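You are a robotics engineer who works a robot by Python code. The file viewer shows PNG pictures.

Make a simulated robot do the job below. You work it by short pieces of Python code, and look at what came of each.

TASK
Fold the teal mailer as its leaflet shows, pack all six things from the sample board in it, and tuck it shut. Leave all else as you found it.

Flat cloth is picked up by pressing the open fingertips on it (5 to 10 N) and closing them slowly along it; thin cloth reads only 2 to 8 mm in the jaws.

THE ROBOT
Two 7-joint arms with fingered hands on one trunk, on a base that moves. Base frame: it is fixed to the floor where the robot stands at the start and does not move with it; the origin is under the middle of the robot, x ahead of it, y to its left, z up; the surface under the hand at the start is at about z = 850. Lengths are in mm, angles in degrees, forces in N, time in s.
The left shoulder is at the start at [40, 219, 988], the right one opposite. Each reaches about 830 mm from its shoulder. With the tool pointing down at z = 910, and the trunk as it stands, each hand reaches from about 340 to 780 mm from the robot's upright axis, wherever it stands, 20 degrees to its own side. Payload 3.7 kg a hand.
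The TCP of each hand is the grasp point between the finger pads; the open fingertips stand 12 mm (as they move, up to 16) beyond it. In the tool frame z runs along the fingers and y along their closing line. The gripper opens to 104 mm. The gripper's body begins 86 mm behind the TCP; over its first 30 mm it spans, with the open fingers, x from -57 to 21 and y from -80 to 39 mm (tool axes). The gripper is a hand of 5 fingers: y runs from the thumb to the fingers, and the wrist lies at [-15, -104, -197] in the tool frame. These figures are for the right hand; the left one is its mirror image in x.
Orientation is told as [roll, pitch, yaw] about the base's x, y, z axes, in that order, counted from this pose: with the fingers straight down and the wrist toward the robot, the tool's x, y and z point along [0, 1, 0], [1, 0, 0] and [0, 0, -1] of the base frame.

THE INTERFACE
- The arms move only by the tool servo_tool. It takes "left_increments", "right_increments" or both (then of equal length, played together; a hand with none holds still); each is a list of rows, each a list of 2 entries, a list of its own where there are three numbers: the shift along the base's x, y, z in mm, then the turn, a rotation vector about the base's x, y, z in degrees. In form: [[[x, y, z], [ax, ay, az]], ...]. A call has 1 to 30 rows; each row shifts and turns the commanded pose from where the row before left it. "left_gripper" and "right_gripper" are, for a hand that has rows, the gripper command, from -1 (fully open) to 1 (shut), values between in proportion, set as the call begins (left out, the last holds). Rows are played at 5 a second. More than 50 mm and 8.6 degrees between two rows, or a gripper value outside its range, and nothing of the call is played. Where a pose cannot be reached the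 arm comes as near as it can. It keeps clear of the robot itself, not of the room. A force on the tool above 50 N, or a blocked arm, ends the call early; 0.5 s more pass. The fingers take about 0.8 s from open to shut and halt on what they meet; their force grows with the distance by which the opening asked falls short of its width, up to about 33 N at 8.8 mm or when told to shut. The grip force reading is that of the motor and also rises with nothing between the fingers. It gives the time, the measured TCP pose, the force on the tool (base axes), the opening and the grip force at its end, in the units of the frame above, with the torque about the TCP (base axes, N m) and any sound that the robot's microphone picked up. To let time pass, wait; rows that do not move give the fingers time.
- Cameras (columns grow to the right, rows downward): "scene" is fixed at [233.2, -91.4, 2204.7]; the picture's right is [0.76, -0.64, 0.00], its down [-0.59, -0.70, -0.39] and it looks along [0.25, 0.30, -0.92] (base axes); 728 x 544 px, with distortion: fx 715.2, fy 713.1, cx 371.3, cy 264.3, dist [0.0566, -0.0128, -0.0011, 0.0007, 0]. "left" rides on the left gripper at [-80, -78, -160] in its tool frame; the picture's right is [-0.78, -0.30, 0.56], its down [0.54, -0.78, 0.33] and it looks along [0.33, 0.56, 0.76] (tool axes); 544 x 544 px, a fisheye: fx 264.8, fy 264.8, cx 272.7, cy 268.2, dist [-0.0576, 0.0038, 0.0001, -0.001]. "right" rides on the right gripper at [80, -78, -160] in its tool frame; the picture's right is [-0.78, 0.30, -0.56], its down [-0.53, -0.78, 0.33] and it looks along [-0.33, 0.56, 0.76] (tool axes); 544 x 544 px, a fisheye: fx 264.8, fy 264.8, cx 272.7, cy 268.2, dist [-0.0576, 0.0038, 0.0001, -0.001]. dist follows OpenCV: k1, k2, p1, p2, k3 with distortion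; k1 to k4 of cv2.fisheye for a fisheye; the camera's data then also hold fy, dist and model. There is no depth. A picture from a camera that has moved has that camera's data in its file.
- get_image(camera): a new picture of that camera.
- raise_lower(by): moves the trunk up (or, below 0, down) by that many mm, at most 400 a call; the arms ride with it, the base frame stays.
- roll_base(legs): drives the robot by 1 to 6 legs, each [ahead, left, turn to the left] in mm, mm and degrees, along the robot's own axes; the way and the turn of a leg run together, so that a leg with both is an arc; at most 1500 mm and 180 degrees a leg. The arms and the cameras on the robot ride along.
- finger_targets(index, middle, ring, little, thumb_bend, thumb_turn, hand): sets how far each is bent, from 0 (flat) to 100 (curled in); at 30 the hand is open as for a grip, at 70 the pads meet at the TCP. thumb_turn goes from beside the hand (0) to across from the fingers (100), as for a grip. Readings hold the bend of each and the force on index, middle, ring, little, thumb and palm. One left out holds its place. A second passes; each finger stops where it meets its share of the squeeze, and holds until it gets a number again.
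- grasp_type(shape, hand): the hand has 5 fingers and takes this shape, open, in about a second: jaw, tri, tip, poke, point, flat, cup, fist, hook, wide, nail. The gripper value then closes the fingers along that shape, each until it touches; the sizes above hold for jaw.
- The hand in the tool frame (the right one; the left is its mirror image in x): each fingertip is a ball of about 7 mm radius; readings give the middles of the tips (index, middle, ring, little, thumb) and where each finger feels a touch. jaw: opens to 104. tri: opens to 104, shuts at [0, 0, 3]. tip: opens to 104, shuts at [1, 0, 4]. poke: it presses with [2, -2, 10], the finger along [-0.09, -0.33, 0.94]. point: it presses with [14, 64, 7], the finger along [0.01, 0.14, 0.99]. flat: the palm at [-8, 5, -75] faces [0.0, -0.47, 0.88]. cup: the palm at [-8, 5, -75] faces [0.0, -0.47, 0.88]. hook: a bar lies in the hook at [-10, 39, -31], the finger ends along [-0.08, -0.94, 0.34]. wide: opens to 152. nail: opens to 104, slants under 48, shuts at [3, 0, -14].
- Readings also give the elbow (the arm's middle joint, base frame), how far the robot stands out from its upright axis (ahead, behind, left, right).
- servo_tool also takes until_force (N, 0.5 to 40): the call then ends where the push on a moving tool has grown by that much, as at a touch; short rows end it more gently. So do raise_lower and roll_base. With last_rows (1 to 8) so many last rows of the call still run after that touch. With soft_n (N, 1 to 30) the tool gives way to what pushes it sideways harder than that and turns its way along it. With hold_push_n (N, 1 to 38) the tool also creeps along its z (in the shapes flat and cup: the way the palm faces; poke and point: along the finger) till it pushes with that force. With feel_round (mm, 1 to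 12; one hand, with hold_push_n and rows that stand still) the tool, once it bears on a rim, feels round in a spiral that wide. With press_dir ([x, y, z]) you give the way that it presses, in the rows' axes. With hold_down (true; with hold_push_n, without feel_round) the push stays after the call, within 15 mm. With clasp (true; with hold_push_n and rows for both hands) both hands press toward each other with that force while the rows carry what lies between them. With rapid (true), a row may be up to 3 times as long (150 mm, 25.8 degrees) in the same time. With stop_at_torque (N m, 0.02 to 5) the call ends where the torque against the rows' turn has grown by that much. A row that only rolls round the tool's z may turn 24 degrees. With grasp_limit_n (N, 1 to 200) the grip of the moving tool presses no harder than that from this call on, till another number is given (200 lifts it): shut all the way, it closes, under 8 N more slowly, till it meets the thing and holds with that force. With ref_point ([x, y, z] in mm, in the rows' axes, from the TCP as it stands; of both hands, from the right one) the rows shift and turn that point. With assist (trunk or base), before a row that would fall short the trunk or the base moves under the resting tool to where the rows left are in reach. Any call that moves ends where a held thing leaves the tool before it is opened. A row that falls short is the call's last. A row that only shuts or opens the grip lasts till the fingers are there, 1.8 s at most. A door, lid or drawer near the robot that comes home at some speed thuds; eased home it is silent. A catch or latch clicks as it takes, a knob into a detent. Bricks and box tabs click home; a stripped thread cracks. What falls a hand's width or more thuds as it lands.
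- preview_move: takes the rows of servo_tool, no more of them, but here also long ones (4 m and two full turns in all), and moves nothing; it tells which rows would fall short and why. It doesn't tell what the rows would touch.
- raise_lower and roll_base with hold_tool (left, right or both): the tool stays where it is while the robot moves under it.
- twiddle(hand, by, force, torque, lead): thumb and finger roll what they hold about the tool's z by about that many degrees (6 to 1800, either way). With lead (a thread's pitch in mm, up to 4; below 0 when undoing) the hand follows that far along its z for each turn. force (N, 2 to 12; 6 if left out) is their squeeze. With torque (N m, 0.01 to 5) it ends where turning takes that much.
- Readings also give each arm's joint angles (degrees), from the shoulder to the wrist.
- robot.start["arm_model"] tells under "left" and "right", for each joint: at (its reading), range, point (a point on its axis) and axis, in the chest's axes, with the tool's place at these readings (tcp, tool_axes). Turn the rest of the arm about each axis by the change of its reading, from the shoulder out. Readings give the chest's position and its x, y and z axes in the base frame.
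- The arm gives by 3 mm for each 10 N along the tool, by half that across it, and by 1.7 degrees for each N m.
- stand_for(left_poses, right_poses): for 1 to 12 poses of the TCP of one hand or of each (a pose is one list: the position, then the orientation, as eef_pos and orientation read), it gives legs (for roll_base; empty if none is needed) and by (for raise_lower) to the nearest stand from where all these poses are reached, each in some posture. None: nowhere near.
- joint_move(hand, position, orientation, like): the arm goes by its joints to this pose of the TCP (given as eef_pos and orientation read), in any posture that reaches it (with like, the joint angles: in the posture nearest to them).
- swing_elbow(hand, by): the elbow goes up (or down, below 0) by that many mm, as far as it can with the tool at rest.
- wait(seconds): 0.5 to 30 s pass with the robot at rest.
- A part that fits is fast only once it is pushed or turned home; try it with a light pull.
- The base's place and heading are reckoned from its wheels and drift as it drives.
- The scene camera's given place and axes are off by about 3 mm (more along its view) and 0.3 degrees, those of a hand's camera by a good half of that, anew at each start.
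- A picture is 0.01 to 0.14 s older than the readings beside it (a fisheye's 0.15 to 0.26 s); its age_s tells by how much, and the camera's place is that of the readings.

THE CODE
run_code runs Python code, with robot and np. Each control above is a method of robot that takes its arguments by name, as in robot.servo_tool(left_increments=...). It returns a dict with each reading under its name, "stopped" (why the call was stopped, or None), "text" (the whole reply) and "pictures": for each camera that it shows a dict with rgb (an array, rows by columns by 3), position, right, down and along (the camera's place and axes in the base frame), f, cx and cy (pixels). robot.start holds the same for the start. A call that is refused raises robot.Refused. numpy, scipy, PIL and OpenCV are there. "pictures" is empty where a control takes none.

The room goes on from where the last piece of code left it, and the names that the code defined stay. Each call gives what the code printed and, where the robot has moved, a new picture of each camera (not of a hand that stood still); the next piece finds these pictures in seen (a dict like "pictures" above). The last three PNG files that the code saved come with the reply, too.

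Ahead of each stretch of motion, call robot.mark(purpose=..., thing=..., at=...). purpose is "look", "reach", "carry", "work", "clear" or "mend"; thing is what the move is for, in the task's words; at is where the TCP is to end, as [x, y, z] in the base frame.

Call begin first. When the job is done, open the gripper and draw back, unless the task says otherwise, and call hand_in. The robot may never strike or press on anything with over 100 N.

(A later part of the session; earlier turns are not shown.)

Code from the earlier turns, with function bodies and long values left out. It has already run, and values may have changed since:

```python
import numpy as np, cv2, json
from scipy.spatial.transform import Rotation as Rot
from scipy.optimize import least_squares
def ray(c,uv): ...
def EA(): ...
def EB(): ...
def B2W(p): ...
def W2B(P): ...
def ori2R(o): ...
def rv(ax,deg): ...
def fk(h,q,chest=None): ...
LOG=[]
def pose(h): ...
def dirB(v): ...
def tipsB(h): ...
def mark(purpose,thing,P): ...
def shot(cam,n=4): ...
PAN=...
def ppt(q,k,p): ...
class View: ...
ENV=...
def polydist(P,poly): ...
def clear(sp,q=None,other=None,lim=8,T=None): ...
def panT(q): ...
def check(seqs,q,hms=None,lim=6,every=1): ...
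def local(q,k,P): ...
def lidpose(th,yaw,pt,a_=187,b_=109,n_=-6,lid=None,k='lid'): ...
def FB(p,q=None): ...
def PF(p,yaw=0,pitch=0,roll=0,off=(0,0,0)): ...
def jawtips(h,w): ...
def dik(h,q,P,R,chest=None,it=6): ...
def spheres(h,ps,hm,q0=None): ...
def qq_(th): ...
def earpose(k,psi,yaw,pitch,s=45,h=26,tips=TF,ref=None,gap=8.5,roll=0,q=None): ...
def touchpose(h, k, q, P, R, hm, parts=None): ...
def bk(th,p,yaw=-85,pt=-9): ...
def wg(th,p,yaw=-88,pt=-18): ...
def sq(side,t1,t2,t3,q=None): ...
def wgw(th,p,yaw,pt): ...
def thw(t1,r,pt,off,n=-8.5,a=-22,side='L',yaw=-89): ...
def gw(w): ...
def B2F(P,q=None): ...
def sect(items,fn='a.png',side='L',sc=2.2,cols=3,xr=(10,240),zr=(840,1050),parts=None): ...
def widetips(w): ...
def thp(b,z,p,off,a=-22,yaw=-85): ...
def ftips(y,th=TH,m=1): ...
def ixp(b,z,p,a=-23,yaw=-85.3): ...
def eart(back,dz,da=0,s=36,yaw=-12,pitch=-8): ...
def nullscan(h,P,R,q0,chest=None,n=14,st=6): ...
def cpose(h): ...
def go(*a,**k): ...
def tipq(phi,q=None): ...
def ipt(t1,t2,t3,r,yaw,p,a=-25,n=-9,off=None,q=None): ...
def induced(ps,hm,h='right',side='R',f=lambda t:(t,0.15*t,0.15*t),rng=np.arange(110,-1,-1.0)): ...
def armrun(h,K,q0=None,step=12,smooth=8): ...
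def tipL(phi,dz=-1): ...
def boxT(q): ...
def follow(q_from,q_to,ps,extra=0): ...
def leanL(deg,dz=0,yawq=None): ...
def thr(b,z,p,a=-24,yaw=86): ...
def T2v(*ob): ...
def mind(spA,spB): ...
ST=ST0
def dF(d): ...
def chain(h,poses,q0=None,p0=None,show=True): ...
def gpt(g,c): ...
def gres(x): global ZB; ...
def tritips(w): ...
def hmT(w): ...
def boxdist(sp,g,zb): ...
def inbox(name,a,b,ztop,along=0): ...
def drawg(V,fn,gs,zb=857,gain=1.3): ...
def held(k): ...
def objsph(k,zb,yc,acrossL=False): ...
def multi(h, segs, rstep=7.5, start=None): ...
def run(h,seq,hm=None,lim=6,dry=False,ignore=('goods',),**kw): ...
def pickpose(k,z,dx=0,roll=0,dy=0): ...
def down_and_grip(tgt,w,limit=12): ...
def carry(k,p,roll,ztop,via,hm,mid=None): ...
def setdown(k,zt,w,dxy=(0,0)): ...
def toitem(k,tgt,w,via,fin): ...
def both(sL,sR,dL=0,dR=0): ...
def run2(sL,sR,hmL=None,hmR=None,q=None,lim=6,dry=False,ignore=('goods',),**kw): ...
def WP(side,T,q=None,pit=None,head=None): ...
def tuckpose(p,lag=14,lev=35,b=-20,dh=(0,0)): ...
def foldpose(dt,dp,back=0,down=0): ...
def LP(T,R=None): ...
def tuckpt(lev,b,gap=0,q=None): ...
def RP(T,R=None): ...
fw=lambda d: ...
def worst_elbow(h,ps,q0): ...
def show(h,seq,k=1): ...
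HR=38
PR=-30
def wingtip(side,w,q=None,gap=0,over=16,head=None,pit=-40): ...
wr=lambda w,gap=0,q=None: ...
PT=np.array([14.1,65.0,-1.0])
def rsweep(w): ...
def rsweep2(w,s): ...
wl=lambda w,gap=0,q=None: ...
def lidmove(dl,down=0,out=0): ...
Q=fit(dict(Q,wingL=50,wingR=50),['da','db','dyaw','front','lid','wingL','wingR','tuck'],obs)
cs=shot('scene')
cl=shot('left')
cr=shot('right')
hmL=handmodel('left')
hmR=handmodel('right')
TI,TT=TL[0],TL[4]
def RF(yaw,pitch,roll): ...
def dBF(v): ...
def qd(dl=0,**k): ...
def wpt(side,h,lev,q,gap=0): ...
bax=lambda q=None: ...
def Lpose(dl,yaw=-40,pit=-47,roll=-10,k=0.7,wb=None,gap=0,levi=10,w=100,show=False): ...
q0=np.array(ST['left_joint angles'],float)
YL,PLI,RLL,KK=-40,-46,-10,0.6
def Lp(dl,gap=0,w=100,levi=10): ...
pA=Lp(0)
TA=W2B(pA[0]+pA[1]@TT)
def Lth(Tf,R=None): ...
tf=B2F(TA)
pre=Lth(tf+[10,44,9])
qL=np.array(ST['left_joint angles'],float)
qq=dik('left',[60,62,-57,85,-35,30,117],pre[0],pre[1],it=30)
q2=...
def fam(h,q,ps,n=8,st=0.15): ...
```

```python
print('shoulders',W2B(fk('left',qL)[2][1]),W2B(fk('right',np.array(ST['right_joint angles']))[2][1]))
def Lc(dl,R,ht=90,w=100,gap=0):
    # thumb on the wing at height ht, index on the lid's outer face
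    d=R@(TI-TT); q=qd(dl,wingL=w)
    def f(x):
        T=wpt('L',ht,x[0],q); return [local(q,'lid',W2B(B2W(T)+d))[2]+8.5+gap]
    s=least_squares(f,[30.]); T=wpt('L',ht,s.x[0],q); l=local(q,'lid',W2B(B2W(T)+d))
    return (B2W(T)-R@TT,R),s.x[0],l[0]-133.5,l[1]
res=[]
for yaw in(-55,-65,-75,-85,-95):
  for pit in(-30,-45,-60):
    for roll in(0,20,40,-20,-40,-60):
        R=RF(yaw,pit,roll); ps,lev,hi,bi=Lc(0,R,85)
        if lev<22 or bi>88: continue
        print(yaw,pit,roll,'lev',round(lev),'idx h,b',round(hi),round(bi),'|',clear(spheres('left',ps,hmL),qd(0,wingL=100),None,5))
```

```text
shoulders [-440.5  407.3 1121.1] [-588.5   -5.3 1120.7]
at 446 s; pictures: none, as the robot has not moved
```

```python
for yaw in(-45,-60,-75,-90):
  for pit in(-15,-30,-45,-60):
    for roll in(-60,-30,0,30,60):
        R=RF(yaw,pit,roll); ps,lev,hi,bi=Lc(0,R,85)
        if lev<12: continue
        print(yaw,pit,roll,'d',dBF(R@(TI-TT)),'lev',round(lev),'idx h,b',round(hi),round(bi),'|',clear(spheres('left',ps,hmL),qd(0,wingL=100),None,5))
```

```text
-45 -15 -60 d [ 36.8 -45.9  23.1] lev 26 idx h,b 110 54 | indextip/lid:0 middle/lid:4 middle/wingL:4 thumbtip/wingL:0 palm/shelf:4 wrist/shelf:9 wrist/leaflet:-41
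-45 -15 -30 d [ 35.7 -48.6  19. ] lev 25 idx h,b 106 51 | index/lid:2 index/tuck:4 indextip/lid:0 middle/lid:2 middle/wingL:2 thumbtip/wingL:0
-45 -15 0 d [ 36.4 -49.7  14.2] lev 26 idx h,b 102 50 | index/lid:-9 index/tuck:-9 indextip/lid:-1 middle/lid:1 middle/tuck:-1 middle/wingL:-3 thumbtip/wingL:0 palm/tuck:-4
-45 -15 30 d [ 38.8 -48.9  10. ] lev 29 idx h,b 98 51 | index/lid:-10 index/tuck:-2 indextip/lid:-2 middle/tuck:-11 middle/wingL:-11 ring/tuck:-7 ring/wingL:4 thumb/wingL:5 thumbtip/wingL:0 palm/tuck:-13
-45 -15 60 d [ 42.3 -46.5   7.3] lev 32 idx h,b 95 52 | index/lid:-9 indextip/lid:-3 middle/wingL:-8 ring/tuck:5 ring/wingL:4 little/tuck:-1 thumb/wingL:3 thumbtip/wingL:0
-45 -30 -60 d [ 31.2 -40.3  37.4] lev 19 idx h,b 124 61 | index/lid:4 indextip/lid:0 indextip/tuck:5 thumbtip/wingL:0 palm/shelf:0 wrist/shelf:-24 wrist/leaflet:-43
-45 -30 -30 d [ 30.8 -43.7  33.8] lev 19 idx h,b 121 57 | index/lid:1 index/tuck:1 indextip/lid:0 indextip/tuck:5 thumbtip/wingL:0
-45 -30 0 d [ 32.3 -45.6  29.5] lev 21 idx h,b 117 55 | index/lid:-7 index/tuck:-7 indextip/lid:-2 middle/wingL:4 thumbtip/wingL:0 palm/tuck:2
-45 -30 30 d [ 35.5 -45.6  25.7] lev 24 idx h,b 113 55 | index/lid:-9 index/tuck:-8 indextip/lid:-3 middle/tuck:-5 middle/wingL:-3 thumbtip/wingL:0 palm/tuck:-4
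-45 -30 60 d [ 39.4 -43.6  23.3] lev 28 idx h,b 111 56 | index/lid:-9 index/tuck:5 indextip/lid:-4 middle/wingL:-10 thumb/wingL:3 thumbtip/wingL:0
-45 -45 0 d [ 25.6 -38.9  42.8] lev 13 idx h,b 129 63 | index/lid:-4 index/tuck:-4 indextip/lid:-2 indextip/tuck:-2 thumbtip/wingL:0
-45 -45 30 d [ 29.4 -39.5  39.6] lev 17 idx h,b 127 62 | index/lid:-8 index/tuck:-11 indextip/lid:-4 indextip/tuck:-2 middle/wingL:4 thumbtip/wingL:0
-45 -45 60 d [ 33.7 -37.9  37.7] lev 21 idx h,b 125 63 | index/lid:-8 index/tuck:-6 indextip/lid:-4 indextip/tuck:0 middle/wingL:-7 thumb/wingL:2 thumbtip/wingL:0
-45 -60 60 d [ 25.6 -29.8  49.6] lev 12 idx h,b 136 72 | index/lid:-4 index/tuck:-10 indextip/lid:-4 indextip/tuck:-4 middle/wingL:-3 thumb/wingL:2 thumbtip/wingL:0
-60 -15 -60 d [ 23.7 -53.9  23.1] lev 12 idx h,b 110 48 | indextip/lid:0 little/shelf:-3 little/leaflet:-1 thumbtip/wingL:0 palm/shelf:-4 palm/leaflet:-19 wrist/shelf:8 wrist/leaflet:-52 cam/leaflet:-10
-60 -15 30 d [ 24.8 -57.3  10. ] lev 14 idx h,b 97 45 | index/lid:-10 index/tuck:-1 indextip/lid:-3 middle/lid:2 middle/tuck:-11 middle/wingL:-11 ring/lid:-1 ring/tuck:-3 ring/wingL:-1 thumbtip/wingL:0 palm/tuck:-15
-60 -15 60 d [ 28.8 -55.8   7.3] lev 19 idx h,b 94 45 | index/lid:-8 indextip/lid:-4 middle/wingL:-10 ring/tuck:2 ring/wingL:0 little/tuck:-6 thumbtip/wingL:0 palm/tuck:2
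-60 -30 60 d [ 26.8 -52.3  23.3] lev 15 idx h,b 110 49 | index/lid:-8 indextip/lid:-4 middle/wingL:-11 ring/wingL:5 thumbtip/wingL:0
at 446 s; pictures: none, as the robot has not moved
```

```python
def F2Wd(v): v=dF(v); return v[0]*EA()+v[1]*EB()+np.array([0,0,v[2]])
def Rfrom(d,spin):
    # tool rotation with thumb->index along blank direction d, spun about it (0: tool z as near to -b as can be)
    d=np.array(d,float); d/=np.linalg.norm(d); z=np.array([0,-1.,0]); z-=d*(z@d); z/=np.linalg.norm(z); z=rv(d,spin+1e-9)@z
    A=np.c_[F2Wd(d),F2Wd(z),np.cross(F2Wd(d),F2Wd(z))]
    u=(TI-TT)/np.linalg.norm(TI-TT); w=np.array([0,0,1.]); w-=u*(w@u); w/=np.linalg.norm(w)
    return A@np.c_[u,w,np.cross(u,w)].T
def minclear(sp,q,skip=()):
    T=panT(q); best=[]
    for k,v in sp.items():
        if k=='_e': continue
        for n,(lo,hi) in ENV.items():
            if n=='goods': continue
            best.append(((np.linalg.norm(np.maximum(np.maximum(np.array(lo)-v[:,:3],v[:,:3]-np.array(hi)),0),axis=1)-v[:,3]).min()-6,k,n))
        for n,(R,t) in T.items():
            if (k,n) in skip: continue
            best.append(((polydist((v[:,:3]-t)@R,PAN[n][3])-v[:,3]).min(),k,n))
    best.sort(); return best
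SK=[('indextip','lid'),('thumbtip','wingL')]
D=np.linalg.norm(TI-TT); out=[]
for dx in(34,40):
  for dy in(-18,-26,-34,-42):
    for sg in(1,-1):
      dz=sg*np.sqrt(D*D-dx*dx-dy*dy)
      for spin in range(-75,76,15):
        R=Rfrom((dx,dy,dz),spin); ps,lev,hi,bi=Lc(0,R,72 if sg>0 else 102)
        b=minclear(spheres('left',ps,hmL),qd(0,wingL=100),SK)
        if b[0][0]>0: out.append((dx,dy,round(dz),spin)); print(dx,dy,round(dz),spin,'lev',round(lev),'idx',round(hi),round(bi),'z',dBF(R[:,2]*100),'wrist',W2B(ps[0]+R@[15,-104,-197]),[(round(x),a,c) for x,a,c in b[:3]])
```

```text
34 -18 50 0 lev 21 idx 124 83 z [-14.3 -96.7 -21. ] wrist [143.2 451.  943.2] [(2, 'index', 'lid'), (3, 'palm', 'shelf'), (3, 'index', 'wingL')]
34 -34 41 15 lev 22 idx 115 67 z [-11.5 -83.1 -54.4] wrist [ 138.   454.2 1022.7] [(1, 'index', 'lid'), (2, 'index', 'tuck'), (3, 'index', 'wingL')]
40 -18 46 0 lev 27 idx 120 82 z [-16.8 -96.7 -19.1] wrist [131.7 453.6 947.3] [(2, 'index', 'lid'), (4, 'index', 'wingL'), (5, 'indextip', 'wingL')]
40 -18 46 15 lev 27 idx 120 82 z [  3.3 -93.5 -35.4] wrist [ 93.6 460.7 978.9] [(0, 'index', 'lid'), (0, 'index', 'wingL'), (3, 'index', 'tuck')]
40 -26 42 15 lev 28 idx 116 74 z [ -6.9 -89.3 -44.5] wrist [ 113.6  459.7 1002.9] [(1, 'index', 'lid'), (1, 'index', 'wingL'), (4, 'index', 'tuck')]
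40 -34 35 15 lev 28 idx 110 66 z [-19.8 -83.1 -52. ] wrist [ 137.   453.3 1027.6] [(2, 'index', 'lid'), (4, 'index', 'wingL'), (6, 'index', 'tuck')]
at 446 s; pictures: none, as the robot has not moved
```

```python
def Lq(dl,R0_,k=0.35,hi=116,w=100,gap=0,q=None,show=False):
    q=q or Q; R=rv(bax(),-k*dl+1e-9)@R0_; d=R@(TI-TT); qq={**q,'lid':q['lid']+dl,'wingL':w}
    I=lambda b: ppt(qq,'lid',(133.5+hi,b,-8.5-gap))
    s=least_squares(lambda x:[local(qq,'wingL',W2B(B2W(I(x[0]))-d))[2]+8.5],[70.]); Ix=I(s.x[0]); T=W2B(B2W(Ix)-d); l=local(qq,'wingL',T)
    if show: print(dl,'idx',B2F(Ix),'thumb',B2F(T),'h,lev',round(l[0]-133.5),round(l[1]-96),end=' ')
    return (B2W(Ix)-R@TI,R)
def sh(ps,d): return (ps[0]+F2Wd(d),ps[1])
for d_,spin in[((40,-26,42),10),((41,-30,38),15),((42,-32,35),18)]:
    R0_=Rfrom(d_,spin); print(d_,spin,dBF(R0_[:,2]*100))
    p0=Lq(0,R0_)
    for off in[(0,70,10),(2,45,3),(2,25,0)]:
        print('  ',off,[(round(x),a,c) for x,a,c in minclear(spheres('left',sh(p0,off),hmL),Q,())[:5]])
    qq=chain('left',[('pre',sh(p0,(2,45,3))),('p0',p0)])
    for dl in(0,15,30,45,60):
        ps=Lq(dl,R0_,show=True); sp=spheres('left',ps,hmL,qq); print(np.round(qq).astype(int),[(round(x),a,c) for x,a,c in minclear(sp,qd(dl,wingL=100),SK)[:4]])
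```

```text
(40, -26, 42) 10 [-13.2 -91.1 -39. ]
   (0, 70, 10) [(-6, 'palm', 'shelf'), (-5, 'wrist', 'shelf'), (-3, 'little', 'shelf'), (2, 'palm', 'leaflet'), (4, 'little', 'leaflet')]
   (2, 45, 3) [(-4, 'palm', 'shelf'), (-2, 'little', 'shelf'), (1, 'wrist', 'shelf'), (8, 'palm', 'leaflet'), (10, 'little', 'leaflet')]
   (2, 25, 0) [(-3, 'thumbtip', 'wingL'), (1, 'thumb', 'wingL'), (2, 'palm', 'shelf'), (2, 'indextip', 'lid'), (2, 'indextip', 'wingL')]
pre        [ 70  39 -64  26 164 -85 -52] elbow [-147  501 1042] wrist [142 501 994] err 0.0
p0         [ 66  43 -62  42 164 -73 -51] elbow [-158  520 1029] wrist [126 459 991] err 0.0
0 idx [  92.    73.8 1030.8] thumb [ 52.2  99.6 989. ] h,lev 72 27 [ 66  43 -62  42 164 -73 -51] [(2, 'index', 'lid'), (3, 'index', 'wingL'), (6, 'index', 'tuck'), (8, 'thumb', 'wingL')]
15 idx [  61.6   72.5 1031.1] thumb [ 25.8  98.4 985.8] h,lev 79 34 [ 59  48 -56  54 164 -68 -55] [(3, 'index', 'lid'), (5, 'index', 'wingL'), (7, 'index', 'tuck'), (8, 'thumb', 'wingL')]
30 idx [  32.2   71.5 1023.5] thumb [  0.7  97.4 975.2] h,lev 87 40 [ 51  51 -51  62 164 -66 -61] [(3, 'index', 'lid'), (6, 'index', 'wingL'), (8, 'thumb', 'wingL'), (9, 'index', 'tuck')]
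45 idx [   5.8   70.8 1008.6] thumb [-21.2  96.6 957.5] h,lev 95 45 [ 44  52 -45  67 164 -66 -68] [(4, 'index', 'lid'), (8, 'index', 'wingL'), (8, 'thumb', 'wingL'), (11, 'index', 'tuck')]
60 idx [-15.9  70.3 987.3] thumb [-38.1  96.2 934. ] h,lev 105 47 [ 38  52 -41  69 164 -67 -75] [(2, 'thumb', 'sideL'), (2, 'thumb', 'ridgeL'), (4, 'index', 'lid'), (5, 'thumb', 'efL')]
(41, -30, 38) 15 [-13.9 -86.6 -48.1]
   (0, 70, 10) [(3, 'palm', 'leaflet'), (4, 'palm', 'shelf'), (5, 'little', 'leaflet'), (6, 'little', 'shelf'), (8, 'wrist', 'shelf')]
   (2, 45, 3) [(2, 'palm', 'shelf'), (4, 'little', 'shelf'), (9, 'palm', 'leaflet'), (10, 'wrist', 'shelf'), (11, 'little', 'leaflet')]
   (2, 25, 0) [(-4, 'thumbtip', 'wingL'), (0, 'thumb', 'wingL'), (2, 'indextip', 'lid'), (2, 'indextip', 'wingL'), (5, 'index', 'lid')]
pre        [ 73  43 -71  33 164 -80 -50] elbow [-150  521 1058] wrist [ 140  500 1022] err 0.0
p0         [ 71  46 -70  47 164 -69 -49] elbow [-158  534 1050] wrist [ 124  458 1019] err 0.0
0 idx [  92.    69.5 1030.8] thumb [ 51.1  99.4 992.9] h,lev 75 29 [ 71  46 -70  47 164 -69 -49] [(2, 'index', 'lid'), (3, 'index', 'wingL'), (4, 'index', 'tuck'), (8, 'thumb', 'wingL')]
15 idx [  61.6   68.4 1031.1] thumb [ 24.4  98.3 989.6] h,lev 83 35 [ 65  52 -65  59 164 -64 -53] [(3, 'index', 'lid'), (5, 'index', 'wingL'), (6, 'index', 'tuck'), (8, 'thumb', 'wingL')]
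30 idx [  32.2   67.5 1023.5] thumb [ -1.1  97.4 978.8] h,lev 91 40 [ 57  56 -59  68 164 -61 -59] [(3, 'index', 'lid'), (7, 'index', 'wingL'), (8, 'thumb', 'wingL'), (9, 'index', 'tuck')]
45 idx [   5.8   66.9 1008.6] thumb [-23.3  96.8 961. ] h,lev 99 44 [ 48  58 -52  73 164 -59 -66] [(4, 'index', 'lid'), (8, 'thumb', 'wingL'), (9, 'index', 'wingL'), (11, 'index', 'tuck')]
60 idx [-15.9  66.5 987.3] thumb [-40.5  96.4 937.3] h,lev 109 46 [ 40  58 -45  75 164 -60 -74] [(5, 'index', 'lid'), (7, 'thumb', 'sideL'), (7, 'thumb', 'ridgeL'), (8, 'thumb', 'wingL')]
(42, -32, 35) 18 [-15.  -83.6 -52.7]
   (0, 70, 10) [(4, 'palm', 'leaflet'), (6, 'little', 'leaflet'), (10, 'wrist', 'leaflet'), (10, 'palm', 'shelf'), (11, 'little', 'shelf')]
   (2, 45, 3) [(7, 'palm', 'shelf'), (9, 'little', 'shelf'), (10, 'palm', 'leaflet'), (11, 'indextip', 'wingL'), (11, 'indextip', 'lid')]
   (2, 25, 0) [(-5, 'thumbtip', 'wingL'), (-1, 'thumb', 'wingL'), (2, 'indextip', 'lid'), (3, 'indextip', 'wingL'), (4, 'index', 'lid')]
pre        [ 76  45 -75  36 164 -78 -48] elbow [-152  529 1069] wrist [ 139  498 1039] err 0.0
p0         [ 74  47 -76  49 164 -67 -46] elbow [-157  539 1064] wrist [ 123  456 1036] err 0.0
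0 idx [  92.    67.2 1030.8] thumb [ 50.1  99.2 995.9] h,lev 78 30 [ 74  47 -76  49 164 -67 -46] [(2, 'index', 'lid'), (3, 'index', 'tuck'), (4, 'index', 'wingL'), (8, 'thumb', 'wingL')]
15 idx [  61.6   66.2 1031.1] thumb [ 23.1  98.1 992.5] h,lev 86 36 [ 69  54 -71  62 164 -61 -51] [(3, 'index', 'lid'), (6, 'index', 'tuck'), (6, 'index', 'wingL'), (8, 'thumb', 'wingL')]
30 idx [  32.2   65.4 1023.5] thumb [ -2.6  97.3 981.5] h,lev 94 40 [ 61  58 -65  70 164 -58 -57] [(4, 'index', 'lid'), (8, 'thumb', 'wingL'), (9, 'index', 'wingL'), (9, 'index', 'tuck')]
45 idx [   5.8   64.9 1008.6] thumb [-25.1  96.8 963.6] h,lev 102 44 [ 52  61 -57  76 164 -56 -64] [(4, 'index', 'lid'), (8, 'thumb', 'wingL'), (11, 'index', 'wingL'), (11, 'index', 'tuck')]
60 idx [-15.9  64.6 987.3] thumb [-42.5  96.5 939.7] h,lev 112 45 [ 42  61 -49  79 164 -56 -72] [(5, 'index', 'lid'), (8, 'thumb', 'wingL'), (10, 'thumb', 'sideL'), (10, 'thumb', 'ridgeL')]
at 446 s; pictures: none, as the robot has not moved
```

```python
for d_,spin,hi in[((43,-36,29),25,112),((43,-40,23),32,108),((42,-43,19),38,104),((42,-46,10),48,98)]:
    R0_=Rfrom(d_,spin); print(d_,spin,dBF(R0_[:,2]*100))
    p0=Lq(0,R0_,hi=hi)
    for off in[(0,70,10),(2,45,3),(2,25,0)]:
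        print('  ',off,[(round(x),a,c) for x,a,c in minclear(spheres('left',sh(p0,off),hmL),Q,())[:5]])
    qq=chain('left',[('pre',sh(p0,(2,45,3))),('p0',p0)])
    for dl in(0,15,30,45,60):
        ps=Lq(dl,R0_,hi=hi,k=0.45,show=True); sp=spheres('left',ps,hmL,qq); print(np.round(qq).astype(int),[(round(x),a,c) for x,a,c in minclear(sp,qd(dl,wingL=100),SK)[:4]])
```

```text
(43, -36, 29) 25 [-17.1 -76.2 -62.4]
   (0, 70, 10) [(6, 'palm', 'leaflet'), (8, 'little', 'leaflet'), (12, 'wrist', 'leaflet'), (17, 'little', 'shelf'), (17, 'ring', 'leaflet')]
   (2, 45, 3) [(7, 'indextip', 'lid'), (7, 'indextip', 'wingL'), (10, 'thumbtip', 'wingL'), (12, 'palm', 'leaflet'), (13, 'index', 'wingL')]
   (2, 25, 0) [(-6, 'thumbtip', 'wingL'), (-3, 'thumb', 'wingL'), (2, 'indextip', 'lid'), (4, 'indextip', 'wingL'), (4, 'index', 'lid')]
pre        [ 78  47 -74  41 154 -75 -42] elbow [-153  536 1080] wrist [ 137  491 1069] err 0.0
p0         [ 77  48 -75  52 153 -66 -39] elbow [-157  543 1075] wrist [ 121  449 1066] err 0.0
0 idx [  91.7   62.8 1026.8] thumb [ 48.6  98.9 997.8] h,lev 80 32 [ 77  48 -75  52 153 -66 -39] [(2, 'index', 'lid'), (3, 'index', 'tuck'), (5, 'index', 'wingL'), (8, 'thumb', 'wingL')]
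15 idx [  62.4   62.1 1027.2] thumb [ 23.   98.2 993.3] h,lev 86 36 [ 72  55 -72  65 155 -59 -45] [(3, 'index', 'lid'), (6, 'index', 'tuck'), (7, 'index', 'wingL'), (8, 'thumb', 'wingL')]
30 idx [  34.    61.5 1019.9] thumb [ -1.1  97.6 981.6] h,lev 93 39 [ 66  61 -68  75 158 -53 -53] [(4, 'index', 'lid'), (8, 'thumb', 'wingL'), (9, 'index', 'tuck'), (10, 'index', 'wingL')]
45 idx [   8.4   61.2 1005.6] thumb [-21.9  97.2 963.4] h,lev 100 41 [ 58  64 -65  81 162 -50 -65] [(5, 'index', 'lid'), (8, 'thumb', 'wingL'), (10, 'middle', 'wingL'), (11, 'middle', 'lid')]
60 idx [-12.6  60.9 985.1] thumb [-37.7  97.  939.6] h,lev 108 42 [ 47  65 -56  84 164 -48 -76] [(5, 'index', 'lid'), (8, 'thumb', 'wingL'), (10, 'middle', 'wingL'), (11, 'middle', 'lid')]
(43, -40, 23) 32 [-20.3 -67.5 -70.9]
   (0, 70, 10) [(6, 'palm', 'leaflet'), (8, 'little', 'leaflet'), (10, 'wrist', 'leaflet'), (17, 'ring', 'leaflet'), (21, 'little', 'shelf')]
   (2, 45, 3) [(4, 'indextip', 'lid'), (4, 'indextip', 'wingL'), (9, 'thumbtip', 'wingL'), (10, 'index', 'lid'), (10, 'index', 'wingL')]
   (2, 25, 0) [(-6, 'thumbtip', 'wingL'), (-3, 'thumb', 'wingL'), (2, 'indextip', 'lid'), (4, 'index', 'lid'), (6, 'index', 'wingL')]
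pre        [ 82  46 -76  41 146 -76 -38] elbow [-149  532 1094] wrist [ 139  480 1098] err 0.0
p0         [ 81  47 -76  52 145 -68 -34] elbow [-153  538 1089] wrist [ 123  438 1095] err 0.0
0 idx [  91.4   58.7 1022.8] thumb [ 48.3  98.8 999.8] h,lev 82 32 [ 81  47 -76  52 145 -68 -34] [(1, 'index', 'lid'), (2, 'index', 'tuck'), (4, 'index', 'wingL'), (8, 'middle', 'wingL')]
15 idx [  63.2   58.1 1023.2] thumb [ 23.1  98.2 995.3] h,lev 88 35 [ 77  55 -74  67 146 -59 -38] [(3, 'index', 'lid'), (6, 'index', 'tuck'), (7, 'index', 'wingL'), (8, 'middle', 'wingL')]
30 idx [  35.7   57.7 1016.3] thumb [ -0.8  97.8 983.8] h,lev 95 38 [ 71  61 -71  77 148 -52 -45] [(4, 'index', 'lid'), (7, 'middle', 'wingL'), (8, 'middle', 'lid'), (8, 'thumb', 'wingL')]
45 idx [  11.1   57.5 1002.5] thumb [-21.4  97.6 966. ] h,lev 102 39 [ 64  66 -68  85 152 -46 -55] [(5, 'index', 'lid'), (7, 'middle', 'wingL'), (8, 'middle', 'lid'), (8, 'thumb', 'wingL')]
60 idx [ -9.2  57.4 982.8] thumb [-37.2  97.5 942.7] h,lev 109 40 [ 55  69 -64  89 158 -42 -69] [(6, 'index', 'lid'), (7, 'middle', 'wingL'), (8, 'middle', 'lid'), (8, 'thumb', 'wingL')]
(42, -43, 19) 38 [-21.5 -59.8 -77.3]
   (0, 70, 10) [(5, 'palm', 'leaflet'), (7, 'little', 'leaflet'), (8, 'wrist', 'leaflet'), (17, 'ring', 'leaflet'), (20, 'indextip', 'wingL')]
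   (2, 45, 3) [(3, 'indextip', 'lid'), (3, 'indextip', 'wingL'), (7, 'index', 'lid'), (7, 'index', 'wingL'), (10, 'thumbtip', 'wingL')]
   (2, 25, 0) [(-6, 'thumbtip', 'wingL'), (-3, 'thumb', 'wingL'), (2, 'indextip', 'lid'), (4, 'index', 'lid'), (6, 'index', 'wingL')]
pre        [ 84  45 -75  42 140 -78 -37] elbow [-147  527 1102] wrist [ 141  469 1117] err 0.0
p0         [ 83  46 -76  52 139 -69 -32] elbow [-149  532 1097] wrist [ 125  427 1114] err 0.0
0 idx [  91.2   55.8 1018.8] thumb [ 49.   98.9 999.8] h,lev 82 31 [ 83  46 -76  52 139 -69 -32] [(0, 'index', 'lid'), (1, 'index', 'tuck'), (4, 'index', 'wingL'), (6, 'middle', 'wingL')]
15 idx [  63.9   55.3 1019.3] thumb [ 24.3  98.5 995.4] h,lev 88 34 [ 79  55 -74  67 139 -60 -34] [(3, 'index', 'lid'), (5, 'middle', 'wingL'), (5, 'index', 'tuck'), (5, 'middle', 'lid')]
30 idx [  37.5   55.  1012.7] thumb [  1.   98.1 984.4] h,lev 95 36 [ 74  61 -72  79 140 -52 -40] [(4, 'index', 'lid'), (5, 'middle', 'wingL'), (5, 'middle', 'lid'), (8, 'thumb', 'wingL')]
45 idx [ 13.7  54.9 999.5] thumb [-19.2  98.  967.1] h,lev 101 37 [ 67  66 -69  87 143 -45 -49] [(5, 'middle', 'wingL'), (5, 'middle', 'lid'), (5, 'index', 'lid'), (8, 'thumb', 'wingL')]
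60 idx [ -5.9  54.9 980.6] thumb [-34.8  98.  944.5] h,lev 108 37 [ 59  70 -66  92 149 -39 -61] [(5, 'middle', 'wingL'), (5, 'middle', 'lid'), (6, 'index', 'lid'), (8, 'thumb', 'wingL')]
(42, -46, 10) 48 [-28.1 -48.1 -83.1]
   (0, 70, 10) [(2, 'wrist', 'leaflet'), (3, 'palm', 'leaflet'), (6, 'little', 'leaflet'), (16, 'ring', 'leaflet'), (17, 'indextip', 'wingL')]
   (2, 45, 3) [(2, 'indextip', 'lid'), (2, 'indextip', 'wingL'), (6, 'index', 'lid'), (6, 'index', 'wingL'), (8, 'wrist', 'leaflet')]
   (2, 25, 0) [(-6, 'thumbtip', 'wingL'), (-3, 'thumb', 'wingL'), (2, 'indextip', 'lid'), (5, 'index', 'lid'), (9, 'index', 'wingL')]
pre        [ 88  42 -76  38 131 -83 -33] elbow [-139  508 1117] wrist [ 147  449 1146] err 0.0
p0         [ 87  43 -77  49 130 -75 -26] elbow [-141  513 1112] wrist [ 131  407 1143] err 0.0
0 idx [  90.8   52.7 1012.9] thumb [  48.7   98.8 1002.8] h,lev 85 32 [ 87  43 -77  49 130 -75 -26] [(2, 'index', 'lid'), (2, 'index', 'tuck'), (3, 'middle', 'wingL'), (3, 'middle', 'lid')]
15 idx [  65.1   52.5 1013.4] thumb [ 24.5  98.6 998.5] h,lev 91 33 [ 83  52 -75  66 129 -66 -26] [(2, 'middle', 'wingL'), (2, 'middle', 'lid'), (4, 'index', 'lid'), (7, 'index', 'tuck')]
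30 idx [  40.2   52.4 1007.4] thumb [  1.6  98.5 987.8] h,lev 97 34 [ 79  59 -74  79 129 -56 -28] [(2, 'middle', 'lid'), (2, 'middle', 'wingL'), (5, 'index', 'lid'), (7, 'thumb', 'wingL')]
45 idx [ 17.6  52.5 995. ] thumb [-18.4  98.6 971. ] h,lev 104 33 [ 74  66 -72  89 129 -48 -34] [(2, 'middle', 'lid'), (2, 'middle', 'wingL'), (6, 'index', 'lid'), (7, 'thumb', 'wingL')]
60 idx [ -0.9  52.7 977.3] thumb [-33.9  98.8 949.2] h,lev 110 32 [ 67  70 -71  96 132 -39 -43] [(2, 'middle', 'wingL'), (2, 'middle', 'lid'), (7, 'index', 'lid'), (7, 'thumb', 'wingL')]
at 446 s; pictures: none, as the robot has not moved
```

```python
class Id:
    def __init__(s,c): s.c=c
    def uv(s,p): return np.array(p,float)
print(T2v((Id(cs),(433,54)),(Id(cr),(362.5,86))))
def onz(c,px,z):
    d=ray(c,np.array(px,float)); o=np.array(c['position']); return W2B(o+d*(z-o[2])/d[2])
print(onz(cs,(385,198),993),onz(cs,(204,108),993),onz(cs,(384.5,208),992),onz(cs,(198,112),992))
View(cl,(205,330,985),70).img('a.png',gain=1.3); View(cr,(205,330,985),40).img('b.png',gain=1.3); View(cs,(205,330,985),22).img('c.png',gain=1.3)
```

```text
(array([ 366.6,  237.8, 1254.8]), [0.3, 0.3])
[221.4 239.7 993. ] [216.9 657.  993. ] [202.6 230.1 992. ] [203.4 662.4 992. ]
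at 446 s; pictures: a.png, b.png, c.png
```

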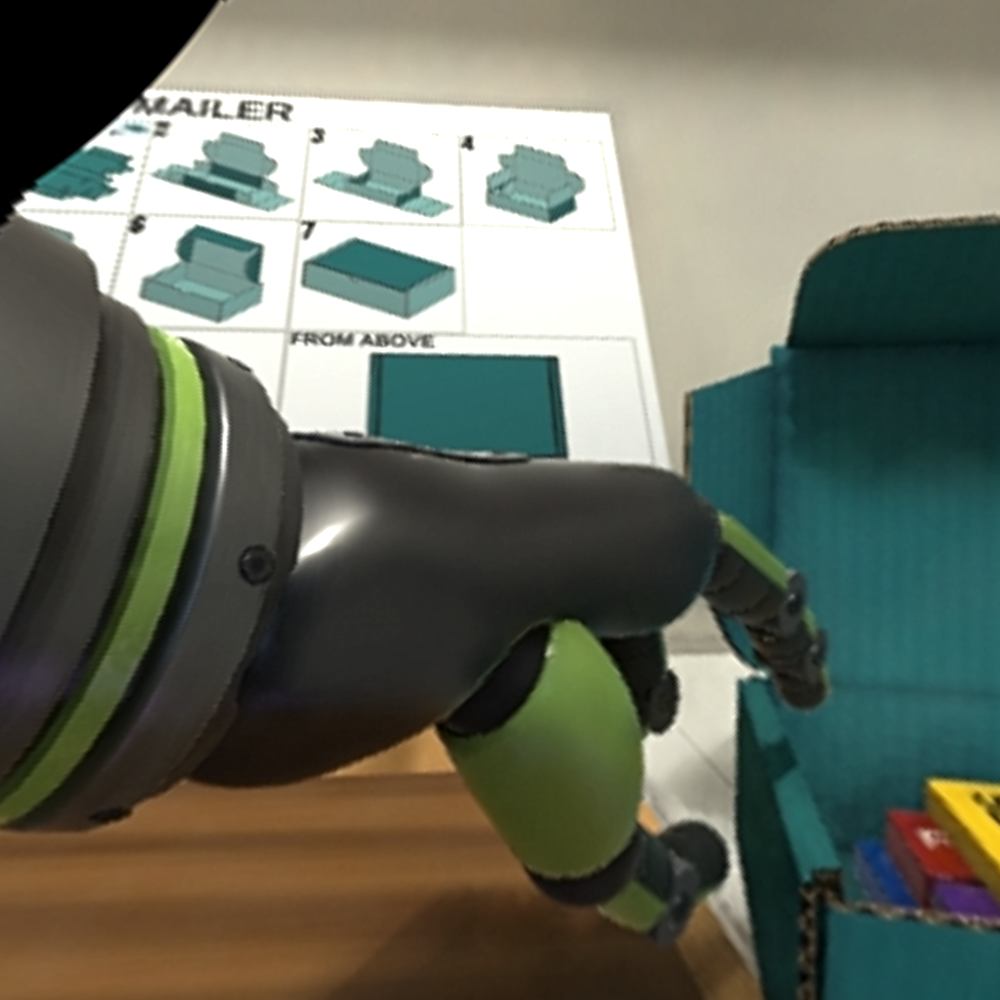

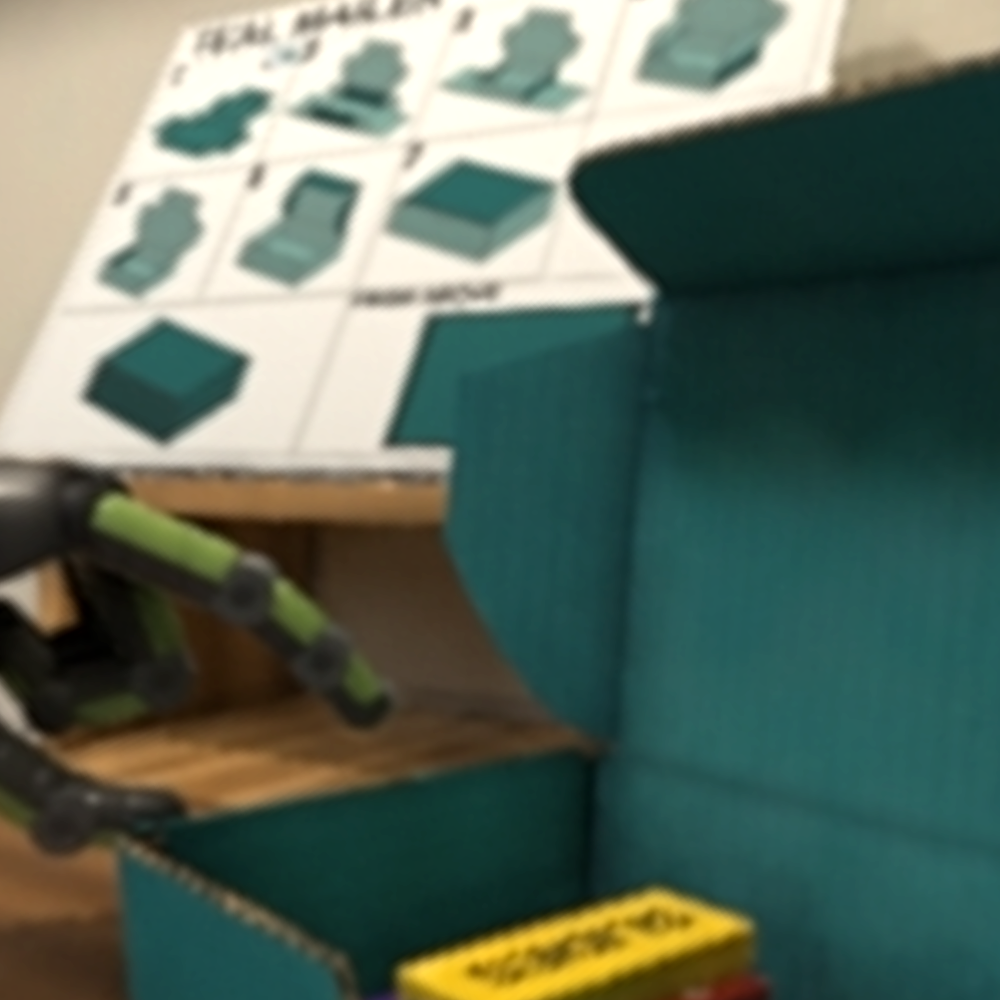

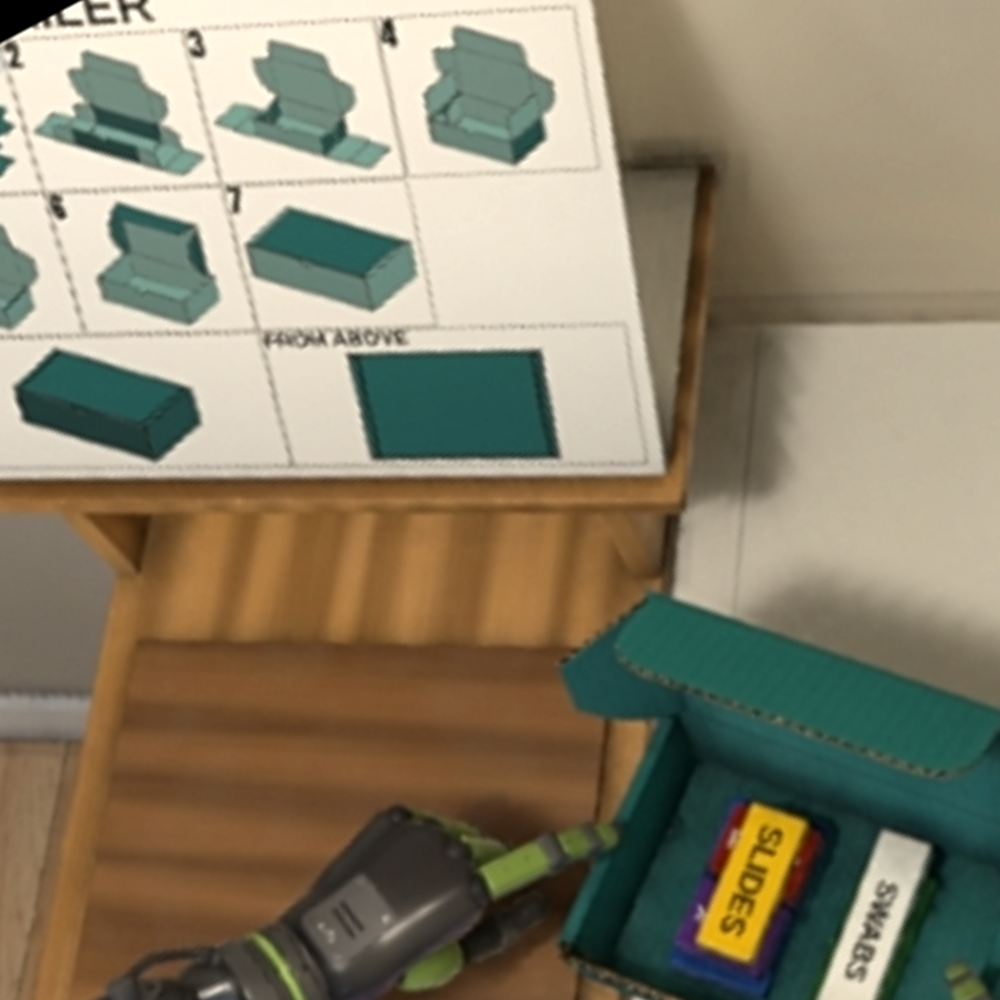

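```python
ENV.pop('goods',None); ENV.pop('leaflet',None)
for i,z in enumerate(range(990,1260,30)): ENV['leaf%d'%i]=((213+(z-993)*0.55,234,z),(400,660,z+30))
RL0=Rfrom((43,-37,27),22); HI=110; KK=0.45
p0=Lq(0,RL0,hi=HI,show=True); print(dBF(RL0[:,2]*100))
tf=B2F(W2B(p0[0]+RL0@TT)); print(tf)
def Lth(Tf,R=None): R=RL0 if R is None else R; return (B2W(FB(Tf))-R@TT,R)
def Lix(If,R): return (B2W(FB(If))-R@TI,R)
def slerp(A,B,u): return Rot.from_rotvec(Rot.from_matrix(B@A.T).as_rotvec()*u).as_matrix()@A
Rc=pose('left')[1]; print('rot',np.degrees(Rot.from_matrix(RL0@Rc.T).magnitude()))
preL=Lth((tf[0]+8,148,tf[2]+2))
wL=[Lix((0,138,985),slerp(Rc,RL0,0.3)),Lix((55,150,1022),slerp(Rc,RL0,0.7)),Lix((95,135,1030),slerp(Rc,RL0,0.95)),preL]
sL=multi('left',[(wL,28,True)])
print(HR,PR,PT); 
RR=RF(44,-40,0); PT=np.array(ST['right_fingertips'][0],float)
def Rw(w,lev,h=84,gap=0,dl=0,R=None,q=None): q=q or Q; return RP(wpt('R',h,lev,{**q,'lid':q['lid']+dl,'wingR':w},gap),R)
preR=Rw(52,40,gap=14); print(B2F(W2B(preR[0]+RR@PT)))
Rr=pose('right')[1]
wR=[RP(FB((5,-140,975)),slerp(Rr,RR,0.5)),RP(FB((45,-150,997))),preR]
sR=multi('right',[(wR,22,True)])
a,b=both(sL,sR); run2(a,b,hmL,hmR,lim=10,dry=True); show('right',sR,3); show('left',sL,3)
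```

```text
0 idx [  91.6   61.6 1024.8] thumb [ 48.3  98.8 997.7] h,lev 80 32 [-24.1 -76.8 -59.4]
[ 48.3  98.8 997.7]
rot 54.31410819829365
38 -30 [14.1 65.  -1. ]
[  63.7 -138.4 1000.6]
1 right upper/rwall:27
2 right forearm/rwall:26 upper/rwall:20
3 right forearm/rwall:20 upper/rwall:14
4 right forearm/rwall:16 upper/rwall:10
5 left indextip/wingL:6
5 right indextip/wingR:9 forearm/rwall:16 upper/rwall:10
6 right forearm/rwall:18 upper/rwall:12
7 right forearm/rwall:24 upper/rwall:18
8 right forearm/rwall:28 upper/rwall:22
9 left little/leaf0:8 palm/leaf0:5 wrist/leaf0:23 wrist/leaf1:23
9 right forearm/rwall:28 upper/rwall:22
10 left little/leaf0:8 palm/leaf0:6 wrist/leaf0:19 wrist/leaf1:20
10 right forearm/rwall:28 upper/rwall:22
10 rows every row is in reach joints {'left': [83, 38, -85, 23, 162, -86, -45], 'right': [88, 44, -102, 99, 0, -10, 89]}
0 [  92   40 -112  114    7  -27   87] E [-414. -271. 1124.] W [-239.  -56. 1027.] worst b -276
3 [  92   47 -110  113    4  -20   87] E [-444. -288. 1124.] W [-239.  -97. 1037.] worst b -291
6 [  88   48 -102  105   -1  -12   88] E [-449. -290. 1107.] W [-212. -130. 1040.] worst b -291
8 [  88   44 -102   99    0  -10   89] E [-429. -280. 1109.] W [-187. -128. 1044.] worst b -281
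0 [ 43  83 -61 120  30 -12  49] E [-293.  687. 1088.] W [-118.  462. 1020.] worst b 188
3 [ 81  83 -90 102 139 -25 -43] E [-282.  683. 1112.] W [ -44.  517. 1066.] worst b 251
6 [ 83  67 -86  70 155 -56 -46] E [-212.  628. 1105.] W [  65.  534. 1086.] worst b 321
9 [ 83  40 -85  24 162 -86 -46] E [-138.  499. 1093.] W [ 155.  503. 1069.] worst b 415
10 [ 83  38 -85  23 162 -86 -45] E [-135.  491. 1091.] W [ 157.  491. 1065.] worst b 411
at 446 s; pictures: scene
```

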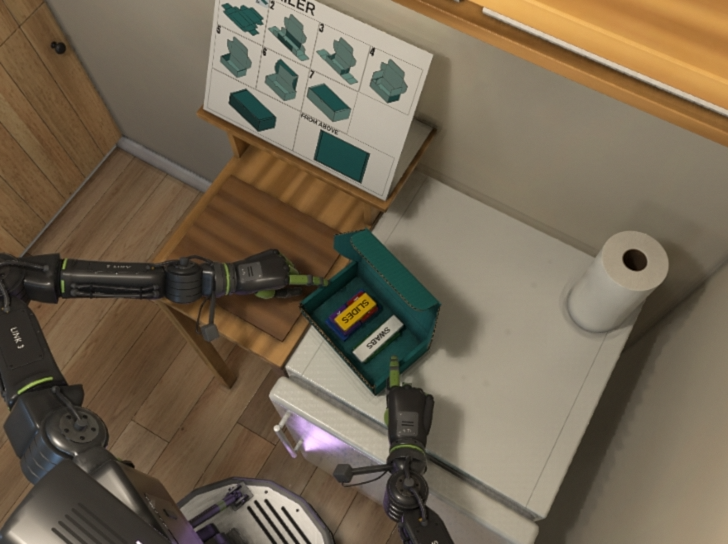

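```python
for e in LOG[-12:]: print(e.get('time'),np.round(W2B(e['right_elbow'])),np.round(B2F(W2B(np.array(e['right_eef_pos'])+ori2R(e['right_orientation'])@PT))),dirB(e['right_force']),dirB(e['left_force']))
RL0=Rfrom((43,-37,27),26); p0=Lq(0,RL0,hi=HI,show=True); tf=B2F(W2B(p0[0]+RL0@TT))
preL=Lth((tf[0]+6,145,tf[2]+2))
wL=[Lix((-5,140,985),slerp(Rc,RL0,0.3)),Lix((50,153,1022),slerp(Rc,RL0,0.65)),Lix((88,136,1030),slerp(Rc,RL0,0.92)),preL]
sL=multi('left',[(wL,26,True)],rstep=6)
RR=RF(38,-32,0)
preR=Rw(52,40,gap=12); print(B2F(W2B(preR[0]+RR@PT)))
wR=[RP(FB((0,-135,975)),slerp(Rr,RR,0.7)),RP(FB((38,-150,997))),preR]
sR=multi('right',[(wR,17,True)])
a,b=both(sL,sR); run2(a,b,hmL,hmR,lim=9,dry=True); show('right',sR,3); show('left',sL,3)
def wneed(side,ps,hm,w0,dl=0):
    sp=spheres('left' if side=='L' else 'right',ps,hm)
    for w in np.arange(w0,125,0.5):
        R,t=panT(qd(dl,**{'wing'+side:w}))['wing'+side]; d={k:(polydist((v[:,:3]-t)@R,PAN['wing'+side][3])-v[:,3]).min() for k,v in sp.items()}
        k=min(d,key=d.get)
        if d[k]>-0.1: return w,k,round(d[k],1)
w=51
for T in[(54,140),(54,130),(53,122),(51,113),(49.5,106),(48.3,98.8)]:
    r_=wneed('L',Lth((T[0],T[1],tf[2])),hmL,w); w=r_[0]; print(T,r_,clear(spheres('left',Lth((T[0],T[1],tf[2])),hmL),qd(0,wingL=w),None,4))
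w=52
for ww,lv in[(52,40),(62,39),(72,38),(82,36),(92,34),(100,33)]:
    r_=wneed('R',Rw(ww,lv),hmR,w); w=r_[0]; print(ww,B2F(W2B(Rw(ww,lv)[0]+RR@PT)),r_,clear(spheres('right',Rw(ww,lv),hmR),qd(0,wingR=w),None,4))
```

```text
418.7 [-324. -132.  998.] [  53.  -32. 1108.] [-1.7 -3.2  6.6] [0.8 2.3 0.4]
421.8 [-321. -132. 1001.] [  54.  -32. 1107.] [-0.4 -0.1  5.3] [ 1.  -0.1 -0.3]
423.4 [-321. -133. 1002.] [  51.  -32. 1108.] [-0.2 -1.5  2.7] [-0.8  0.2  2.2]
425.1 [-321. -135. 1002.] [  54.  -31. 1111.] [ 0.   0.  -0.5] [ 0.6 -0.2  6. ]
428.8 [-396. -244. 1200.] [ 137. -192. 1000.] [ 0.2 -0.4  0.4] [ 0.5 -0.4  4.4]
430.4 [-396. -244. 1200.] [ 137. -192. 1000.] [-0.3  0.   0.1] [ 1.  -0.4  5.5]
433.1 [-419. -266. 1192.] [  57. -140. 1005.] [-1.7 -4.6 -1.1] [0.2 1.3 4.9]
434.8 [-413. -261. 1193.] [  35. -108. 1008.] [-0.1 -2.3 -0.8] [0.4 1.5 6.1]
439.6 [-412. -260. 1198.] [  52. -124. 1005.] [-0.2 -0.5 -0.1] [-0.  -0.1  0. ]
441.7 [-401. -256. 1192.] [  36.  -94. 1006.] [-0.3 -1.1 -0.2] [ 1.5  2.7 -0.4]
444.3 [-416. -274. 1125.] [-17. -94. 939.] [ 0.5  0.6 -0.2] [ 1.5 -0.1 -0.4]
445.6 [-416. -274. 1125.] [-17. -94. 940.] [0.1 0.5 0.1] [0.5 0.1 0. ]
0 idx [  91.6   61.6 1024.8] thumb [ 48.3  98.8 997.7] h,lev 80 32 [  62.5 -136.8 1000.7]
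2 right upper/rwall:25
3 right forearm/rwall:27 upper/rwall:21
4 right forearm/rwall:23 upper/rwall:17
5 right forearm/rwall:23 upper/rwall:17
6 right forearm/rwall:24 upper/rwall:18
7 right indextip/wingR:9 forearm/rwall:25 upper/rwall:19
8 right upper/rwall:24
11 rows every row is in reach joints {'left': [80, 45, -77, 36, 153, -78, -42], 'right': [102, 40, -115, 104, 18, -20, 85]}
0 [  92   40 -112  114    7  -27   87] E [-414. -271. 1124.] W [-239.  -56. 1027.] worst b -276
3 [  96   44 -112  116    9  -27   87] E [-432. -281. 1138.] W [-244.  -75. 1046.] worst b -286
6 [ 100   45 -113  113   13  -25   86] E [-440. -284. 1154.] W [-233.  -95. 1066.] worst b -290
9 [ 102   41 -114  105   17  -21   85] E [-421. -272. 1167.] W [-200. -101. 1078.] worst b -280
10 [ 102   40 -115  104   18  -20   85] E [-416. -268. 1168.] W [-193.  -99. 1079.] worst b -277
0 [ 43  83 -61 120  30 -12  49] E [-293.  687. 1088.] W [-118.  462. 1020.] worst b 188
3 [ 72  85 -82 106 132 -21 -39] E [-291.  687. 1109.] W [ -60.  512. 1062.] worst b 242
6 [ 76  72 -78  79 146 -49 -43] E [-233.  647. 1098.] W [  38.  533. 1090.] worst b 301
9 [ 80  52 -77  45 152 -73 -43] E [-164.  561. 1090.] W [ 126.  518. 1085.] worst b 368
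11 [ 80  45 -77  36 154 -78 -42] E [-147.  524. 1086.] W [ 144.  488. 1074.] worst b 374
(54, 140) (np.float64(51.0), 'indextip', np.float64(7.2)) 
(54, 130) (np.float64(51.0), 'thumbtip', np.float64(0.8)) thumb/wingL:4 thumbtip/wingL:1
(53, 122) (np.float64(60.0), 'thumbtip', np.float64(-0.1)) thumbtip/wingL:0
(51, 113) (np.float64(75.0), 'thumbtip', np.float64(0.1)) indextip/lid:3 thumbtip/wingL:0
(49.5, 106) (np.float64(87.5), 'thumbtip', np.float64(0.1)) index/lid:4 indextip/lid:1 thumbtip/wingL:0
(48.3, 98.8) (np.float64(100.0), 'thumbtip', np.float64(-0.0)) index/lid:2 index/tuck:4 indextip/lid:0 thumbtip/wingL:0
52 [  55.1 -127.3 1001.2] (np.float64(54.0), 'index', np.float64(-0.1)) index/wingR:0 indextip/wingR:1
62 [  51.  -121.8 1001.5] (np.float64(62.5), 'index', np.float64(0.0)) index/wingR:0 indextip/wingR:0
72 [  47.9 -115.8 1001.7] (np.float64(72.0), 'indextip', np.float64(0.0)) index/wingR:1 indextip/wingR:0
82 [  47.  -109.4 1001.8] (np.float64(82.0), 'indextip', np.float64(0.0)) index/wingR:1 indextip/wingR:0
92 [  47.2 -103.3 1001.8] (np.float64(92.0), 'indextip', np.float64(-0.0)) index/wingR:2 indextip/wingR:0
100 [  47.5  -98.6 1001.7] (np.float64(100.0), 'indextip', np.float64(-0.0)) index/wingR:2 indextip/wingR:0
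at 446 s; pictures: scene
```

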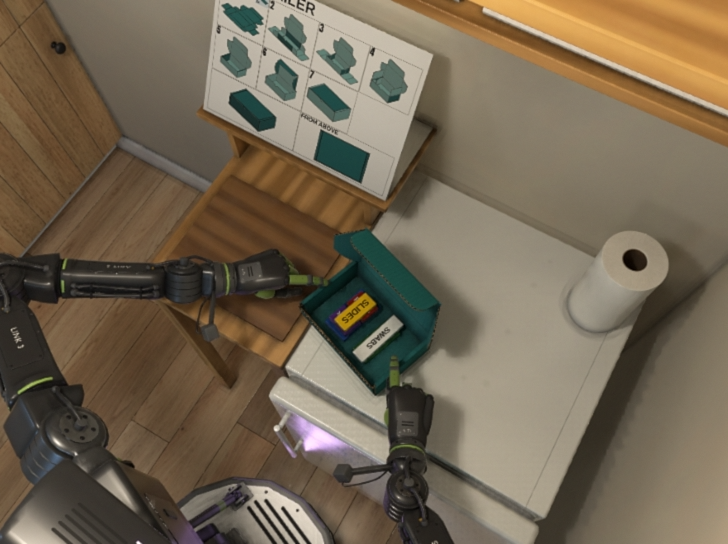

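```python
mark('reach','teal mailer: lid and its wings',preL)
r=run2(a,b,hmL,hmR,lim=5)
print(ST['left_joint angles'],ST['right_joint angles'])
print('L',B2F(tipsB('left'))[[0,4]],'R',B2F(tipsB('right'))[0])
def look(tg=(30,0,980),fs=20,fh=70,q=None,ov=True):
    global cs,cl,cr,vs,vl,vr
    cs=shot('scene'); cl=shot('left'); cr=shot('right'); T=FB(tg); q=(q or Q) if ov else None
    vs,vl,vr=View(cs,T,fs),View(cl,T,fh),View(cr,T,fh); only=['front','back','lid','tuck','wingL','wingR','sideL','sideR']
    vs.img('a.png',q,1.6,only); vl.img('b.png',q,1.8,only); vr.img('c.png',q,1.8,only)
look()
```

```text
11 rows every row is in reach joints {'left': [80, 45, -77, 36, 153, -78, -42], 'right': [102, 40, -115, 104, 18, -20, 85]}
t 448.7 stopped: None
   | left joints allow a turn about the tool's z of: [10.0, -120.0]
   | right joints allow a turn about the tool's z of: [150.0, -320.0]
   | stops so far: 1, the hardest at 52 N
  left tcpB [115.1 281.6 996.3] rpyB [-46.9 -20.7 -51.2] F [-0.1 -1.1 -0.6] w 49.6 ff [0.1, 0.0, 0.0, 0.0, 0.0, 0.0] elbowB [-149.6  526.1 1073.9]
  right tcpB [-15.3 -18.4 966.7] rpyB [  0.2 -32.1  19.6] F [0.9 0.1 0.3] w 96.0 ff [0.0, 0.1, 0.0, 0.0, 0.1, 0.1] elbowB [-418.1 -267.7 1165.6]
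[76.7, 44.2, -64.8, 37.4, 143.8, -79.5, -39.1] [102.5, 40.0, -114.1, 104.4, 17.9, -21.0, 85.2]
L [[  99.6  108.8 1028. ]
 [  58.   147.7  998. ]] R [  62.9 -134.8 1000.6]
at 449 s; pictures: scene, right, left, a.png, b.png, c.png
```

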